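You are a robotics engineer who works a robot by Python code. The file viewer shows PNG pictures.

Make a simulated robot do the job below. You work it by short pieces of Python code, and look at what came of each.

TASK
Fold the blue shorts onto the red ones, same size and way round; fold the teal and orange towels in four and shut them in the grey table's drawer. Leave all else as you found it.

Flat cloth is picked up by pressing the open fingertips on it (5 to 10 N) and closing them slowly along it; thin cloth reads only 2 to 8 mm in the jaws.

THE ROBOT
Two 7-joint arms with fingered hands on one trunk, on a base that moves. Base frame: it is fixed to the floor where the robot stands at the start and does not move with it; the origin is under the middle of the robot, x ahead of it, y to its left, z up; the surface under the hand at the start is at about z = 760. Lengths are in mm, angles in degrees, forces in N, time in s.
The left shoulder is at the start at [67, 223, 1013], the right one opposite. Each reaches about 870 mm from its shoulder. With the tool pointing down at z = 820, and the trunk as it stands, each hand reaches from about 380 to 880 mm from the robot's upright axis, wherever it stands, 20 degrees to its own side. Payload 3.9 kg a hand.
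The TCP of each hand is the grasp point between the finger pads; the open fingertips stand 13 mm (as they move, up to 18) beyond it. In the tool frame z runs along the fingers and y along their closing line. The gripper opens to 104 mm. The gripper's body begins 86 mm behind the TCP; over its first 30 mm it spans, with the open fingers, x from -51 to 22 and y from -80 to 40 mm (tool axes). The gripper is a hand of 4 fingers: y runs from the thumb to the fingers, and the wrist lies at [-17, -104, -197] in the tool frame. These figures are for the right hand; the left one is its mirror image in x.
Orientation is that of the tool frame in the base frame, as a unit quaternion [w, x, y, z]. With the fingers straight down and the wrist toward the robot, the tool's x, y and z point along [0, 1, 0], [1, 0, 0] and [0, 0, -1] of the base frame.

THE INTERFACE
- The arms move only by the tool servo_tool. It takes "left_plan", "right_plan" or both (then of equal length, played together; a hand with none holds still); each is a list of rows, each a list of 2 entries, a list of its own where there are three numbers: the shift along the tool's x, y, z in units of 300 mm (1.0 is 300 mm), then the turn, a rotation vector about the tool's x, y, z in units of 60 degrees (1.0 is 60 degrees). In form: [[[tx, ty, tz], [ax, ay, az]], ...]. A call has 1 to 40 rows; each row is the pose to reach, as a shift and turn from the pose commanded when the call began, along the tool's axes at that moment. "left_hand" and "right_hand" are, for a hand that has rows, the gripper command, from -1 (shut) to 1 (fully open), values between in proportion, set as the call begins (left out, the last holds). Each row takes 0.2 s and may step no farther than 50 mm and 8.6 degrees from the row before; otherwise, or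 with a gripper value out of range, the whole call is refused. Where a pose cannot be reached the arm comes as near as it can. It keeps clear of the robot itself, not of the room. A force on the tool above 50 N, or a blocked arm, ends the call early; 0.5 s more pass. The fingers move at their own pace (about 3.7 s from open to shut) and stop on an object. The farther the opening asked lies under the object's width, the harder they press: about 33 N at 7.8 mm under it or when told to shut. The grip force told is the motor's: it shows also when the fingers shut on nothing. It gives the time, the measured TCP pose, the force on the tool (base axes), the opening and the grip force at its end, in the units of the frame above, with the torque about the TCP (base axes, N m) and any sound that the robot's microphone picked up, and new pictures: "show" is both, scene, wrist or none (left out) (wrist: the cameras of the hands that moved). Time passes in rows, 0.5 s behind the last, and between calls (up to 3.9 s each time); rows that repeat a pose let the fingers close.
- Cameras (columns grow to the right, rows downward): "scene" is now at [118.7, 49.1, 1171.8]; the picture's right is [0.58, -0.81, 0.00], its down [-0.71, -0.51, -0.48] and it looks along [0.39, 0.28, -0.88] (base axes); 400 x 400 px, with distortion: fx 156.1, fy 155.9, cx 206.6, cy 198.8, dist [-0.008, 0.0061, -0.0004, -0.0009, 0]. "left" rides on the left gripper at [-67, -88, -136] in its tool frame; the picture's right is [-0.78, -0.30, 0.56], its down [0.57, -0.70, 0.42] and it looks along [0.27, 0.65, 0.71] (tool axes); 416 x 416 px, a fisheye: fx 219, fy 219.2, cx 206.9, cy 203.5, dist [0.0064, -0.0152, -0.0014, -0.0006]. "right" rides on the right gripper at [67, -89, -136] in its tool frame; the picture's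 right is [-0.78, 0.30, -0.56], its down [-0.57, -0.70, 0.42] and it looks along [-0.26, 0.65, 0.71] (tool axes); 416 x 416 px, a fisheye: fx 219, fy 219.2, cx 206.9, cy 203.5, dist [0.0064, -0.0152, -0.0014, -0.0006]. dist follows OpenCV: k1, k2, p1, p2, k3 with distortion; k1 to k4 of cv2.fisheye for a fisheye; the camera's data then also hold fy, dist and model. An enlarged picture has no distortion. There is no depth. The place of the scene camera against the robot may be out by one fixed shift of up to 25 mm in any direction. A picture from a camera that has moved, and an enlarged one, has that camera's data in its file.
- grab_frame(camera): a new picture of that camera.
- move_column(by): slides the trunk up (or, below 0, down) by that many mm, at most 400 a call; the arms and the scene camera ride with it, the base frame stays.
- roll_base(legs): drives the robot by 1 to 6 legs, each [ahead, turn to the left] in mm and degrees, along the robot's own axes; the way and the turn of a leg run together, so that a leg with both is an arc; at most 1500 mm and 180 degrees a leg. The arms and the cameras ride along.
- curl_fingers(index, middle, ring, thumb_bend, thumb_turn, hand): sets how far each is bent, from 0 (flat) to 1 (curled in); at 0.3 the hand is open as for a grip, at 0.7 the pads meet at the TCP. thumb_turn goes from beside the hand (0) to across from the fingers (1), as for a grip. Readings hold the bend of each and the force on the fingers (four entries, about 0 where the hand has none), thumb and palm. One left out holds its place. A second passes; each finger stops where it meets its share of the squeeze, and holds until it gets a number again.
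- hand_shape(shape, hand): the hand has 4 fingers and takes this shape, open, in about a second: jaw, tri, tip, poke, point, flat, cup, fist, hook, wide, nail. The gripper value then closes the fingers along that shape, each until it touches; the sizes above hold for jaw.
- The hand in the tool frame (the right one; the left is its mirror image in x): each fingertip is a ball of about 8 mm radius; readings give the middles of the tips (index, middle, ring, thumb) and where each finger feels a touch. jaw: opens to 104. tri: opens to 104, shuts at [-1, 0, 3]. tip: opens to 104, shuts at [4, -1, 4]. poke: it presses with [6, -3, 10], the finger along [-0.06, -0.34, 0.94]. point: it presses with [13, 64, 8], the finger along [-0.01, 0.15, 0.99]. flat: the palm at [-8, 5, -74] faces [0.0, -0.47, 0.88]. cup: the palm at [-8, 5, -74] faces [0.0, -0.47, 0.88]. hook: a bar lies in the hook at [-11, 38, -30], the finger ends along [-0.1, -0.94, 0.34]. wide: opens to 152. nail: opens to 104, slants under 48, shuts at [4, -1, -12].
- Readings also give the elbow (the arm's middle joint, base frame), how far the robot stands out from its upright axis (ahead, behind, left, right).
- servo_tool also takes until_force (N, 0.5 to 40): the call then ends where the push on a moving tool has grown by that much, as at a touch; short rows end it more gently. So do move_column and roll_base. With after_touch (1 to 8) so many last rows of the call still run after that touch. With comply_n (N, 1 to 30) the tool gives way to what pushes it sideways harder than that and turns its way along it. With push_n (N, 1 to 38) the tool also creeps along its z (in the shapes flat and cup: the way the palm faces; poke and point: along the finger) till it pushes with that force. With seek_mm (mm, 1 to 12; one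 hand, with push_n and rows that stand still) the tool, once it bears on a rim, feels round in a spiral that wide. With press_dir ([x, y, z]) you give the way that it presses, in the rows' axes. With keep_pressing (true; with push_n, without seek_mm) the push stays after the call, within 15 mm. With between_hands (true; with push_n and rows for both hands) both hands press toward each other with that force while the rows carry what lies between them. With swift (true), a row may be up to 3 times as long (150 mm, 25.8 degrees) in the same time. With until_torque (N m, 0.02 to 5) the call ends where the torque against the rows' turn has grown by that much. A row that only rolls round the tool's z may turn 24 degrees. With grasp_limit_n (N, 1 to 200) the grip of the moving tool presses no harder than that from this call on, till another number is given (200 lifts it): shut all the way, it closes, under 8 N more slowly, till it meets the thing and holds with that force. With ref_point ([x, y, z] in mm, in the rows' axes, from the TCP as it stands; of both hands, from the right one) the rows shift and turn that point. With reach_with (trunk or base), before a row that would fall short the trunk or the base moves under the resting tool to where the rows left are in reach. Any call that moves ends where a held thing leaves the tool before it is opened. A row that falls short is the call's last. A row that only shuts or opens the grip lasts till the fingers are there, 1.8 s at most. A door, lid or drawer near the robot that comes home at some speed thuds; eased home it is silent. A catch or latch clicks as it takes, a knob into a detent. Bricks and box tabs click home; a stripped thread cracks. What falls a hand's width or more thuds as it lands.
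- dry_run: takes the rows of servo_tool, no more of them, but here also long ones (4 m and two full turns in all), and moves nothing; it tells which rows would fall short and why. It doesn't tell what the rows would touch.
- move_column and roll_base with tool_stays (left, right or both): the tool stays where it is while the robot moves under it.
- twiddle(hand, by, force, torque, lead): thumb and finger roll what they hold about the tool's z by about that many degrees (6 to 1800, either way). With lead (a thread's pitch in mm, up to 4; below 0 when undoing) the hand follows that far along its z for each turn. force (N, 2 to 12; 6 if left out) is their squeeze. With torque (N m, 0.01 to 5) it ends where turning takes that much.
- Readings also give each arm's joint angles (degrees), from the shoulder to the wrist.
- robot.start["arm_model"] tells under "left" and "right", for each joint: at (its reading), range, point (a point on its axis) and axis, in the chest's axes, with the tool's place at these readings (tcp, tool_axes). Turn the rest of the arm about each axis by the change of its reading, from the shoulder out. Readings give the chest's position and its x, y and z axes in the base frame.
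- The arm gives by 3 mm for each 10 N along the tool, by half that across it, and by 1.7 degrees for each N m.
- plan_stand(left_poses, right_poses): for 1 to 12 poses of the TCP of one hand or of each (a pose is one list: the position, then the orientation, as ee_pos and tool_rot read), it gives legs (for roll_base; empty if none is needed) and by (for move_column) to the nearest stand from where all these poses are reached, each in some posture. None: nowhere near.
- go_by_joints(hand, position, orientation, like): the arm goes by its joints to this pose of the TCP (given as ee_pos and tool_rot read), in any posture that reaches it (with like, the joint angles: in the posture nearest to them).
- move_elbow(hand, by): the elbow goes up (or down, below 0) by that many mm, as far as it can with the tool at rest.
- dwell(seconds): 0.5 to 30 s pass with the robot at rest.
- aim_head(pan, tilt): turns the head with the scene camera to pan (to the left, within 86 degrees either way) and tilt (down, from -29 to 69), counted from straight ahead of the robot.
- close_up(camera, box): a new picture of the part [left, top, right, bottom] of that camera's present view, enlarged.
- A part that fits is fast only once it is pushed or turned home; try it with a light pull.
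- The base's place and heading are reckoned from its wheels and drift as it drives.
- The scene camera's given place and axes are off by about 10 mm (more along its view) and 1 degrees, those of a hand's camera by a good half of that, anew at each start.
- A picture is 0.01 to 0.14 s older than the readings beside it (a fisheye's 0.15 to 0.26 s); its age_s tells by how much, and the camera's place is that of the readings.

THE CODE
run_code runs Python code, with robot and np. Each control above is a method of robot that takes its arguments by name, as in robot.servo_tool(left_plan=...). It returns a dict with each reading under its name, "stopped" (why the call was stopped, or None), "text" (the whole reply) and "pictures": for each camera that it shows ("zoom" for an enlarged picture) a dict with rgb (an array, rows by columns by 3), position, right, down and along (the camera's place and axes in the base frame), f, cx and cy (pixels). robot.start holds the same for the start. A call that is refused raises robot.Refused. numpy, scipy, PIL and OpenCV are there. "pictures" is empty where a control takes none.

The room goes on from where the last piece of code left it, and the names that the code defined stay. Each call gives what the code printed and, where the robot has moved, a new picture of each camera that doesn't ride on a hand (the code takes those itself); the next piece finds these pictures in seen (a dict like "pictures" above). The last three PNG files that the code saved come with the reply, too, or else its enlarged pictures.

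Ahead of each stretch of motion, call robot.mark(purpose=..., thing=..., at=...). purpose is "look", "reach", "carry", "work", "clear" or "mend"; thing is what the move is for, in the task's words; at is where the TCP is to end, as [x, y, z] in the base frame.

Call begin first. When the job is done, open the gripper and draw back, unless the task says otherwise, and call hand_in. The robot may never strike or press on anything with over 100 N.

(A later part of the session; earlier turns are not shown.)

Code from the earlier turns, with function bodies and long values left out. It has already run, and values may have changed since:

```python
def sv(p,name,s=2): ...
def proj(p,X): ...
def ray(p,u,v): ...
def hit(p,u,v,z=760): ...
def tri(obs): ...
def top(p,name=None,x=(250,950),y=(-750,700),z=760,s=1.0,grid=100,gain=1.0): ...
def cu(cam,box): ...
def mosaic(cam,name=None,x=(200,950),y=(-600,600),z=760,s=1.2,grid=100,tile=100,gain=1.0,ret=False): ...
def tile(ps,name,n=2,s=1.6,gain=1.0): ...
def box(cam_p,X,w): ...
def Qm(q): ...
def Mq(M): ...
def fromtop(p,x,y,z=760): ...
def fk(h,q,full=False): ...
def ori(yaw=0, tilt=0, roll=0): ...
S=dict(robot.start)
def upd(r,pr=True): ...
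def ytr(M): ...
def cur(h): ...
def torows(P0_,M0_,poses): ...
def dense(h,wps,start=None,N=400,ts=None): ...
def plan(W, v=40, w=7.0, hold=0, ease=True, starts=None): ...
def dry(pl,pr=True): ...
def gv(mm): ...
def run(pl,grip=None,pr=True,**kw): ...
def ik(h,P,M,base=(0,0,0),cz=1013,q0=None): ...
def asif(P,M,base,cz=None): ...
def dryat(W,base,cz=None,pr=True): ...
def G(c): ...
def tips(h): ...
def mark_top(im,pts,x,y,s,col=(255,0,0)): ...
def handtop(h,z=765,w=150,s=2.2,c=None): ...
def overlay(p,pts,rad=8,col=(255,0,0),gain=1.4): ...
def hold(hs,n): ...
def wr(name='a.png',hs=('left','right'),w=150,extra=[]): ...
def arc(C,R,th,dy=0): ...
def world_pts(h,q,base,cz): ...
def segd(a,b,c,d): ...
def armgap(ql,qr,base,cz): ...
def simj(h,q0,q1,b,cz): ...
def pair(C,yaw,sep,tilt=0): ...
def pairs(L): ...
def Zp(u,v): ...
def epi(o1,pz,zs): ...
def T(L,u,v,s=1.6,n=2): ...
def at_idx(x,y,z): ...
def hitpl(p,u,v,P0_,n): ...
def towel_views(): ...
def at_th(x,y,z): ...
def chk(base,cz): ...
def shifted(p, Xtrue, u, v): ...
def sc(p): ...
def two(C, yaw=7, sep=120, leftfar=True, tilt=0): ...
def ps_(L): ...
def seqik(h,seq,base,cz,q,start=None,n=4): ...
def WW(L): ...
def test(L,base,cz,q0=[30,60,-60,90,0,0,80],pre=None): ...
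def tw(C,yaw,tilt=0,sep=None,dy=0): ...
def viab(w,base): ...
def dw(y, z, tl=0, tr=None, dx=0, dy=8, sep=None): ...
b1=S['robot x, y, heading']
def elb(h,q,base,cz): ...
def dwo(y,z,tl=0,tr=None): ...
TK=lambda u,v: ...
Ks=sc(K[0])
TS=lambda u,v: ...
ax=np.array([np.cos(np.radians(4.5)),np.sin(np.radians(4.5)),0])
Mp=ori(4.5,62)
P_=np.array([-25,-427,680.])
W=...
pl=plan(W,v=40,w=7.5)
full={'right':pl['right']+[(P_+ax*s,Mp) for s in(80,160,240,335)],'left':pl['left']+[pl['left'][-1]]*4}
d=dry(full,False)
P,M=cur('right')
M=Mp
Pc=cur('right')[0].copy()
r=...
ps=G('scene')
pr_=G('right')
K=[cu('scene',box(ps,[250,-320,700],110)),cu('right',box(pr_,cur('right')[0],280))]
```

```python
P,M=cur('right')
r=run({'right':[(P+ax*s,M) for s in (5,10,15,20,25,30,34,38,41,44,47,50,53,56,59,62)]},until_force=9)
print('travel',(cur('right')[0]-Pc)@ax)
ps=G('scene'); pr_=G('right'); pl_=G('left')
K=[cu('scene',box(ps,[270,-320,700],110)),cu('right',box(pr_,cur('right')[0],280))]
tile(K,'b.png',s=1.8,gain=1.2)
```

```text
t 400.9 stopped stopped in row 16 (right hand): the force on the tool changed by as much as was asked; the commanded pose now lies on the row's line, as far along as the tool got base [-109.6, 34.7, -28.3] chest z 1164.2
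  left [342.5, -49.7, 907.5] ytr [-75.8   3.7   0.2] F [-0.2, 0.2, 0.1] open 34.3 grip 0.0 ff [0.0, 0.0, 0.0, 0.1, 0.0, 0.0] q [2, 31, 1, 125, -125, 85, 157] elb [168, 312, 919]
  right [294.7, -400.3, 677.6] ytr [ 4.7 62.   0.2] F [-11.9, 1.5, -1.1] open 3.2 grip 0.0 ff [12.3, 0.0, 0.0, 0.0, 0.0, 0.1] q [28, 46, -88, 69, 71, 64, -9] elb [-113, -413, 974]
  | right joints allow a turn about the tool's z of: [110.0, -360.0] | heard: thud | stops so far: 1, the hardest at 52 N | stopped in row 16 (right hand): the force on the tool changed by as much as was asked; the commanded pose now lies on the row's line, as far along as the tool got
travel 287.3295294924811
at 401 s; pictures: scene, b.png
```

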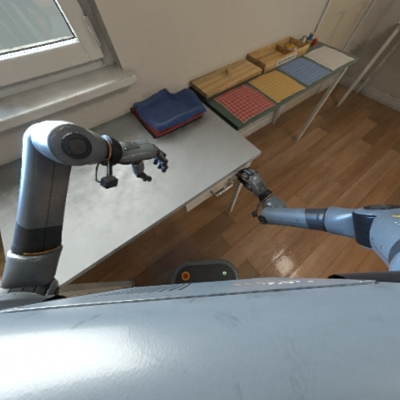

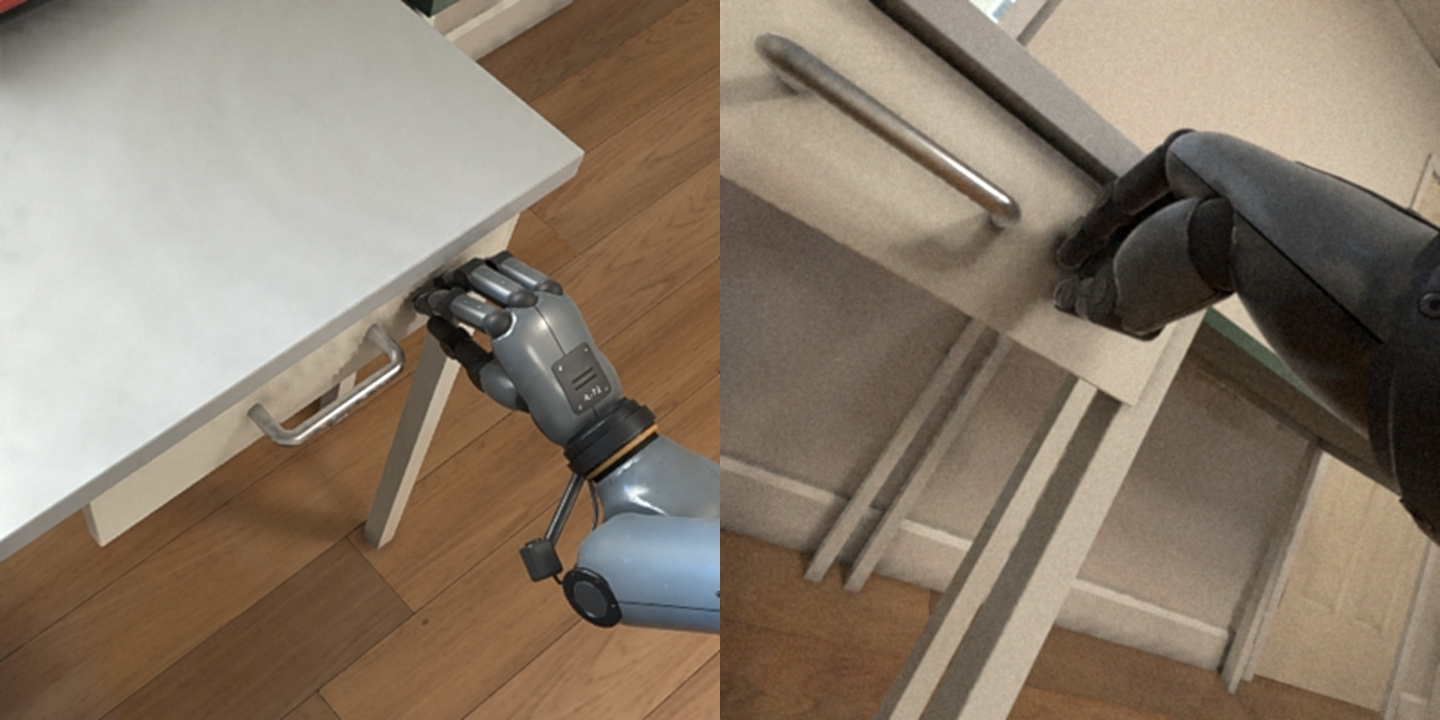

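```python
P,M=cur('right'); Pl,Ml=cur('left')
W={'right':[(P-ax*60+[0,0,5],M),((140,-410,770),ori(4,50))],'left':[(Pl+[-2,0,4],Ml),(Pl+[-5,0,12],Ml)]}
pl=plan(W,v=24,w=5,hold=3); d=dry(pl,False); print(len(pl['left']),d['text'][:60])
robot.mark(purpose='clear',thing="the grey table's drawer",at=[140,-410,770])
if 'every row' in d['text']:
    run({h:pl[h][:2] for h in pl},pr=False)
    r=run({h:pl[h][2:] for h in pl},grip={'left':1,'right':1})
ps=G('scene'); pr_=G('right'); pl_=G('left')
K=[cu('scene',box(ps,[270,-320,700],100)),cu('right',box(pr_,[290,-330,700],230)),cu('scene',box(ps,[770,-300,800],75)),ps]
tile(K,'b.png',s=1.9,gain=1.25)
```

```text
13 every row is in reach
left fingertips at the last pose, as n
t 404.1 stopped None base [-109.7, 34.8, -28.3] chest z 1164.1
  left [337.4, -49.4, 919.7] ytr [-75.8   3.7   0.2] F [-0.1, 0.2, 0.1] open 100.9 grip 0.1 ff [0.0, 0.0, 0.0, 0.0, 0.0, 0.1] q [3, 32, 2, 127, -124, 87, 159] elb [172, 311, 920]
  right [140.4, -409.5, 769.3] ytr [ 4.2 50.1 -0.2] F [0.5, 1.0, 0.3] open 102.5 grip 0.1 ff [0.1, 0.0, 0.1, 0.0, 0.0, 0.0] q [20, 86, -86, 117, 76, 56, -20] elb [-241, -468, 1126]
  | left joints allow a turn about the tool's z of: [350.0, -30.0] | right joints allow a turn about the tool's z of: [90.0, -230.0] | stops so far: 1, the hardest at 52 N
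at 404 s; pictures: scene, b.png
```

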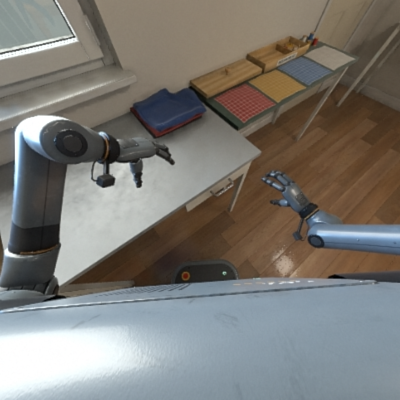

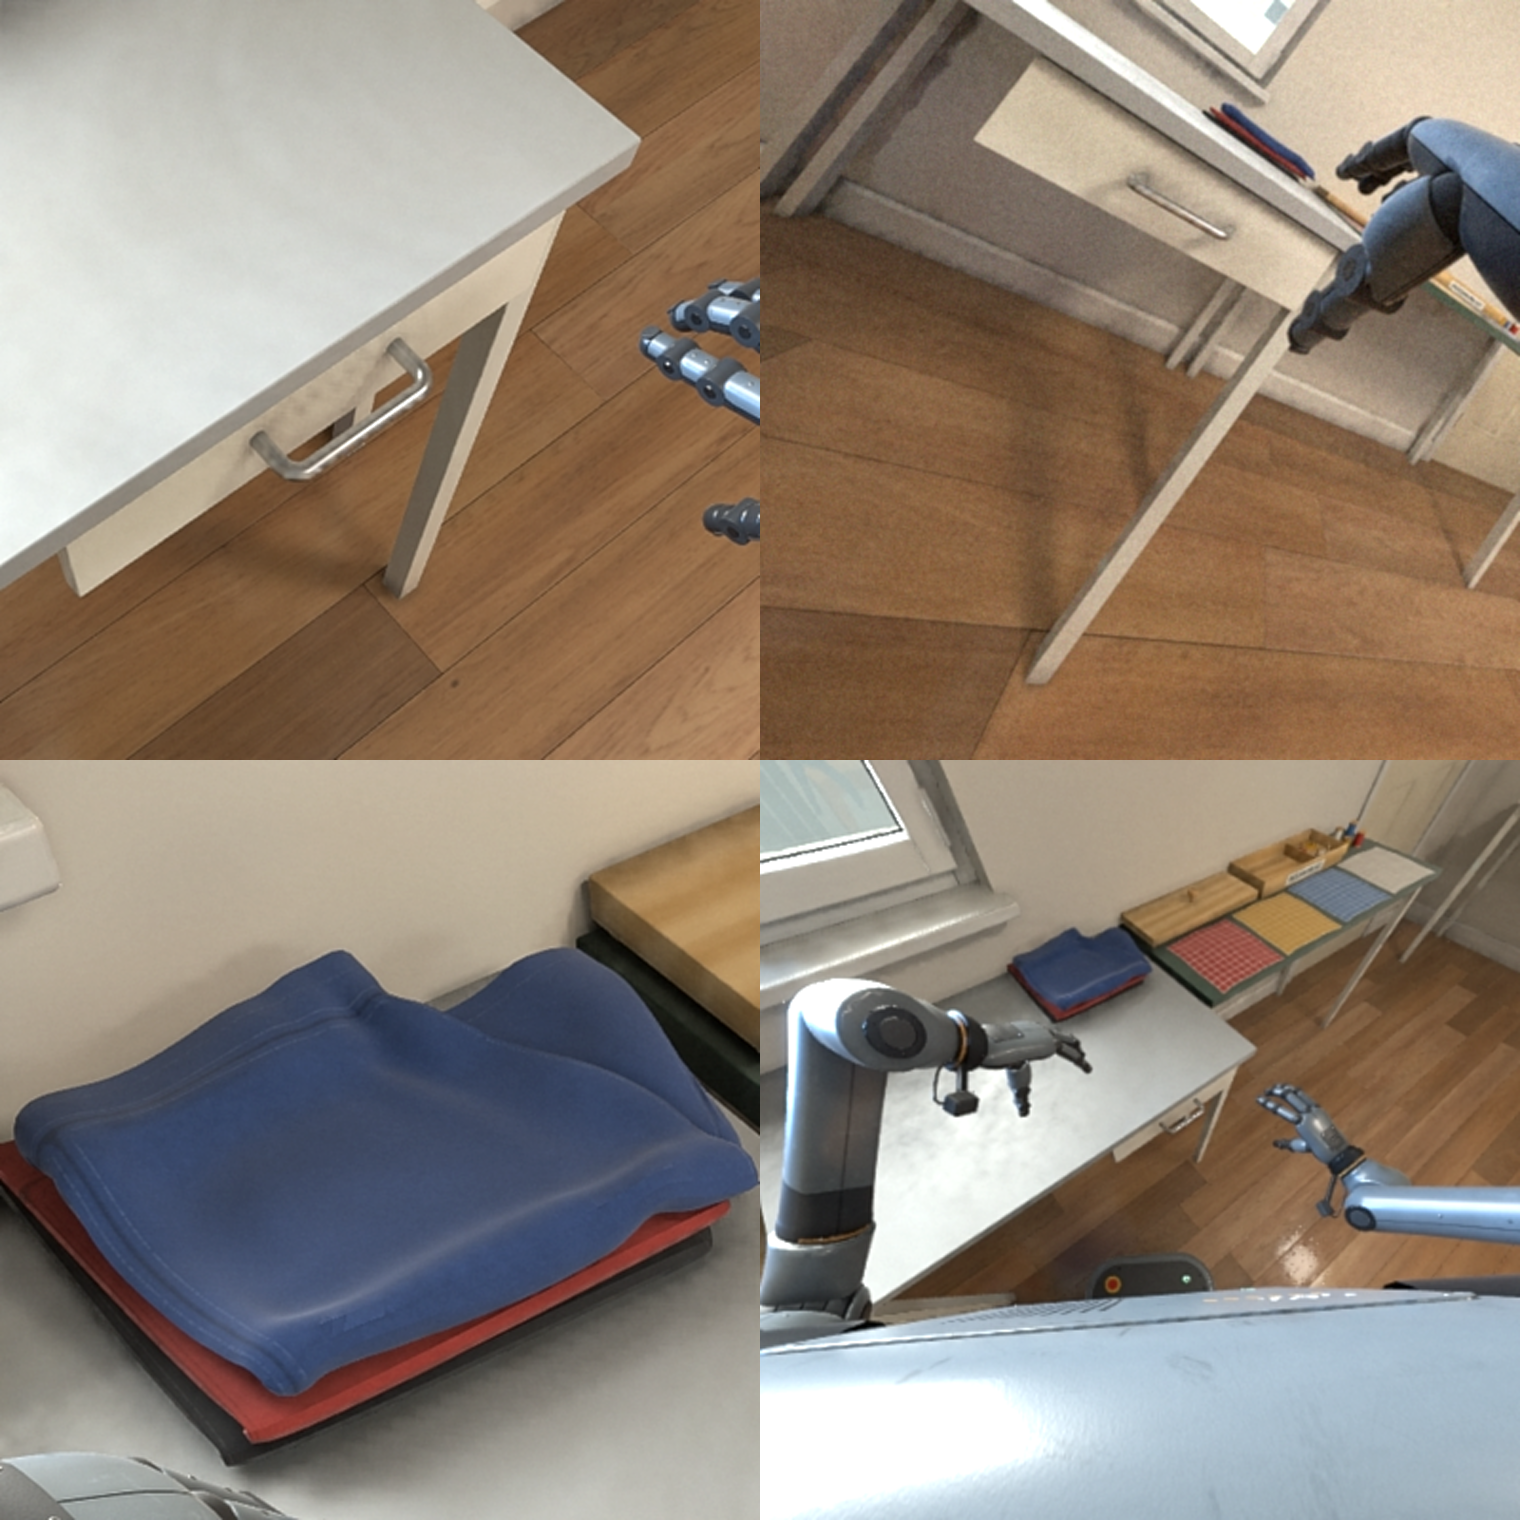

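```python
TK=lambda u,v:T(K,u,v,1.9)
Ks=sc(K[0]); TS=lambda u,v:(Ks,)+TK(u,v)[1:]
print('bar left',tri([TS(293,474),TK(1132,180)]),'bar right',tri([TS(428,385),TK(1225,236)]))
print('before: left (262,-246,685), right (271,-354,686)')
print('table edge',[np.round(hit(*TS(*a),762)) for a in[(0,565),(320,353),(638,141)]])
```

```text
bar left (array([ 265.8, -244.5,  690. ]), [2.574559720406422, 2.5745597204065525]) bar right (array([ 269.1, -349.2,  691.8]), [1.4176443912277452, 1.4176443912277163])
before: left (262,-246,685), right (271,-354,686)
table edge [array([275., -62., 762.]), array([ 290., -274.,  762.]), array([ 309., -530.,  762.])]
at 404 s; pictures: none, as the robot has not moved
```

Request:
hand_in()

```text
Handed in.
```

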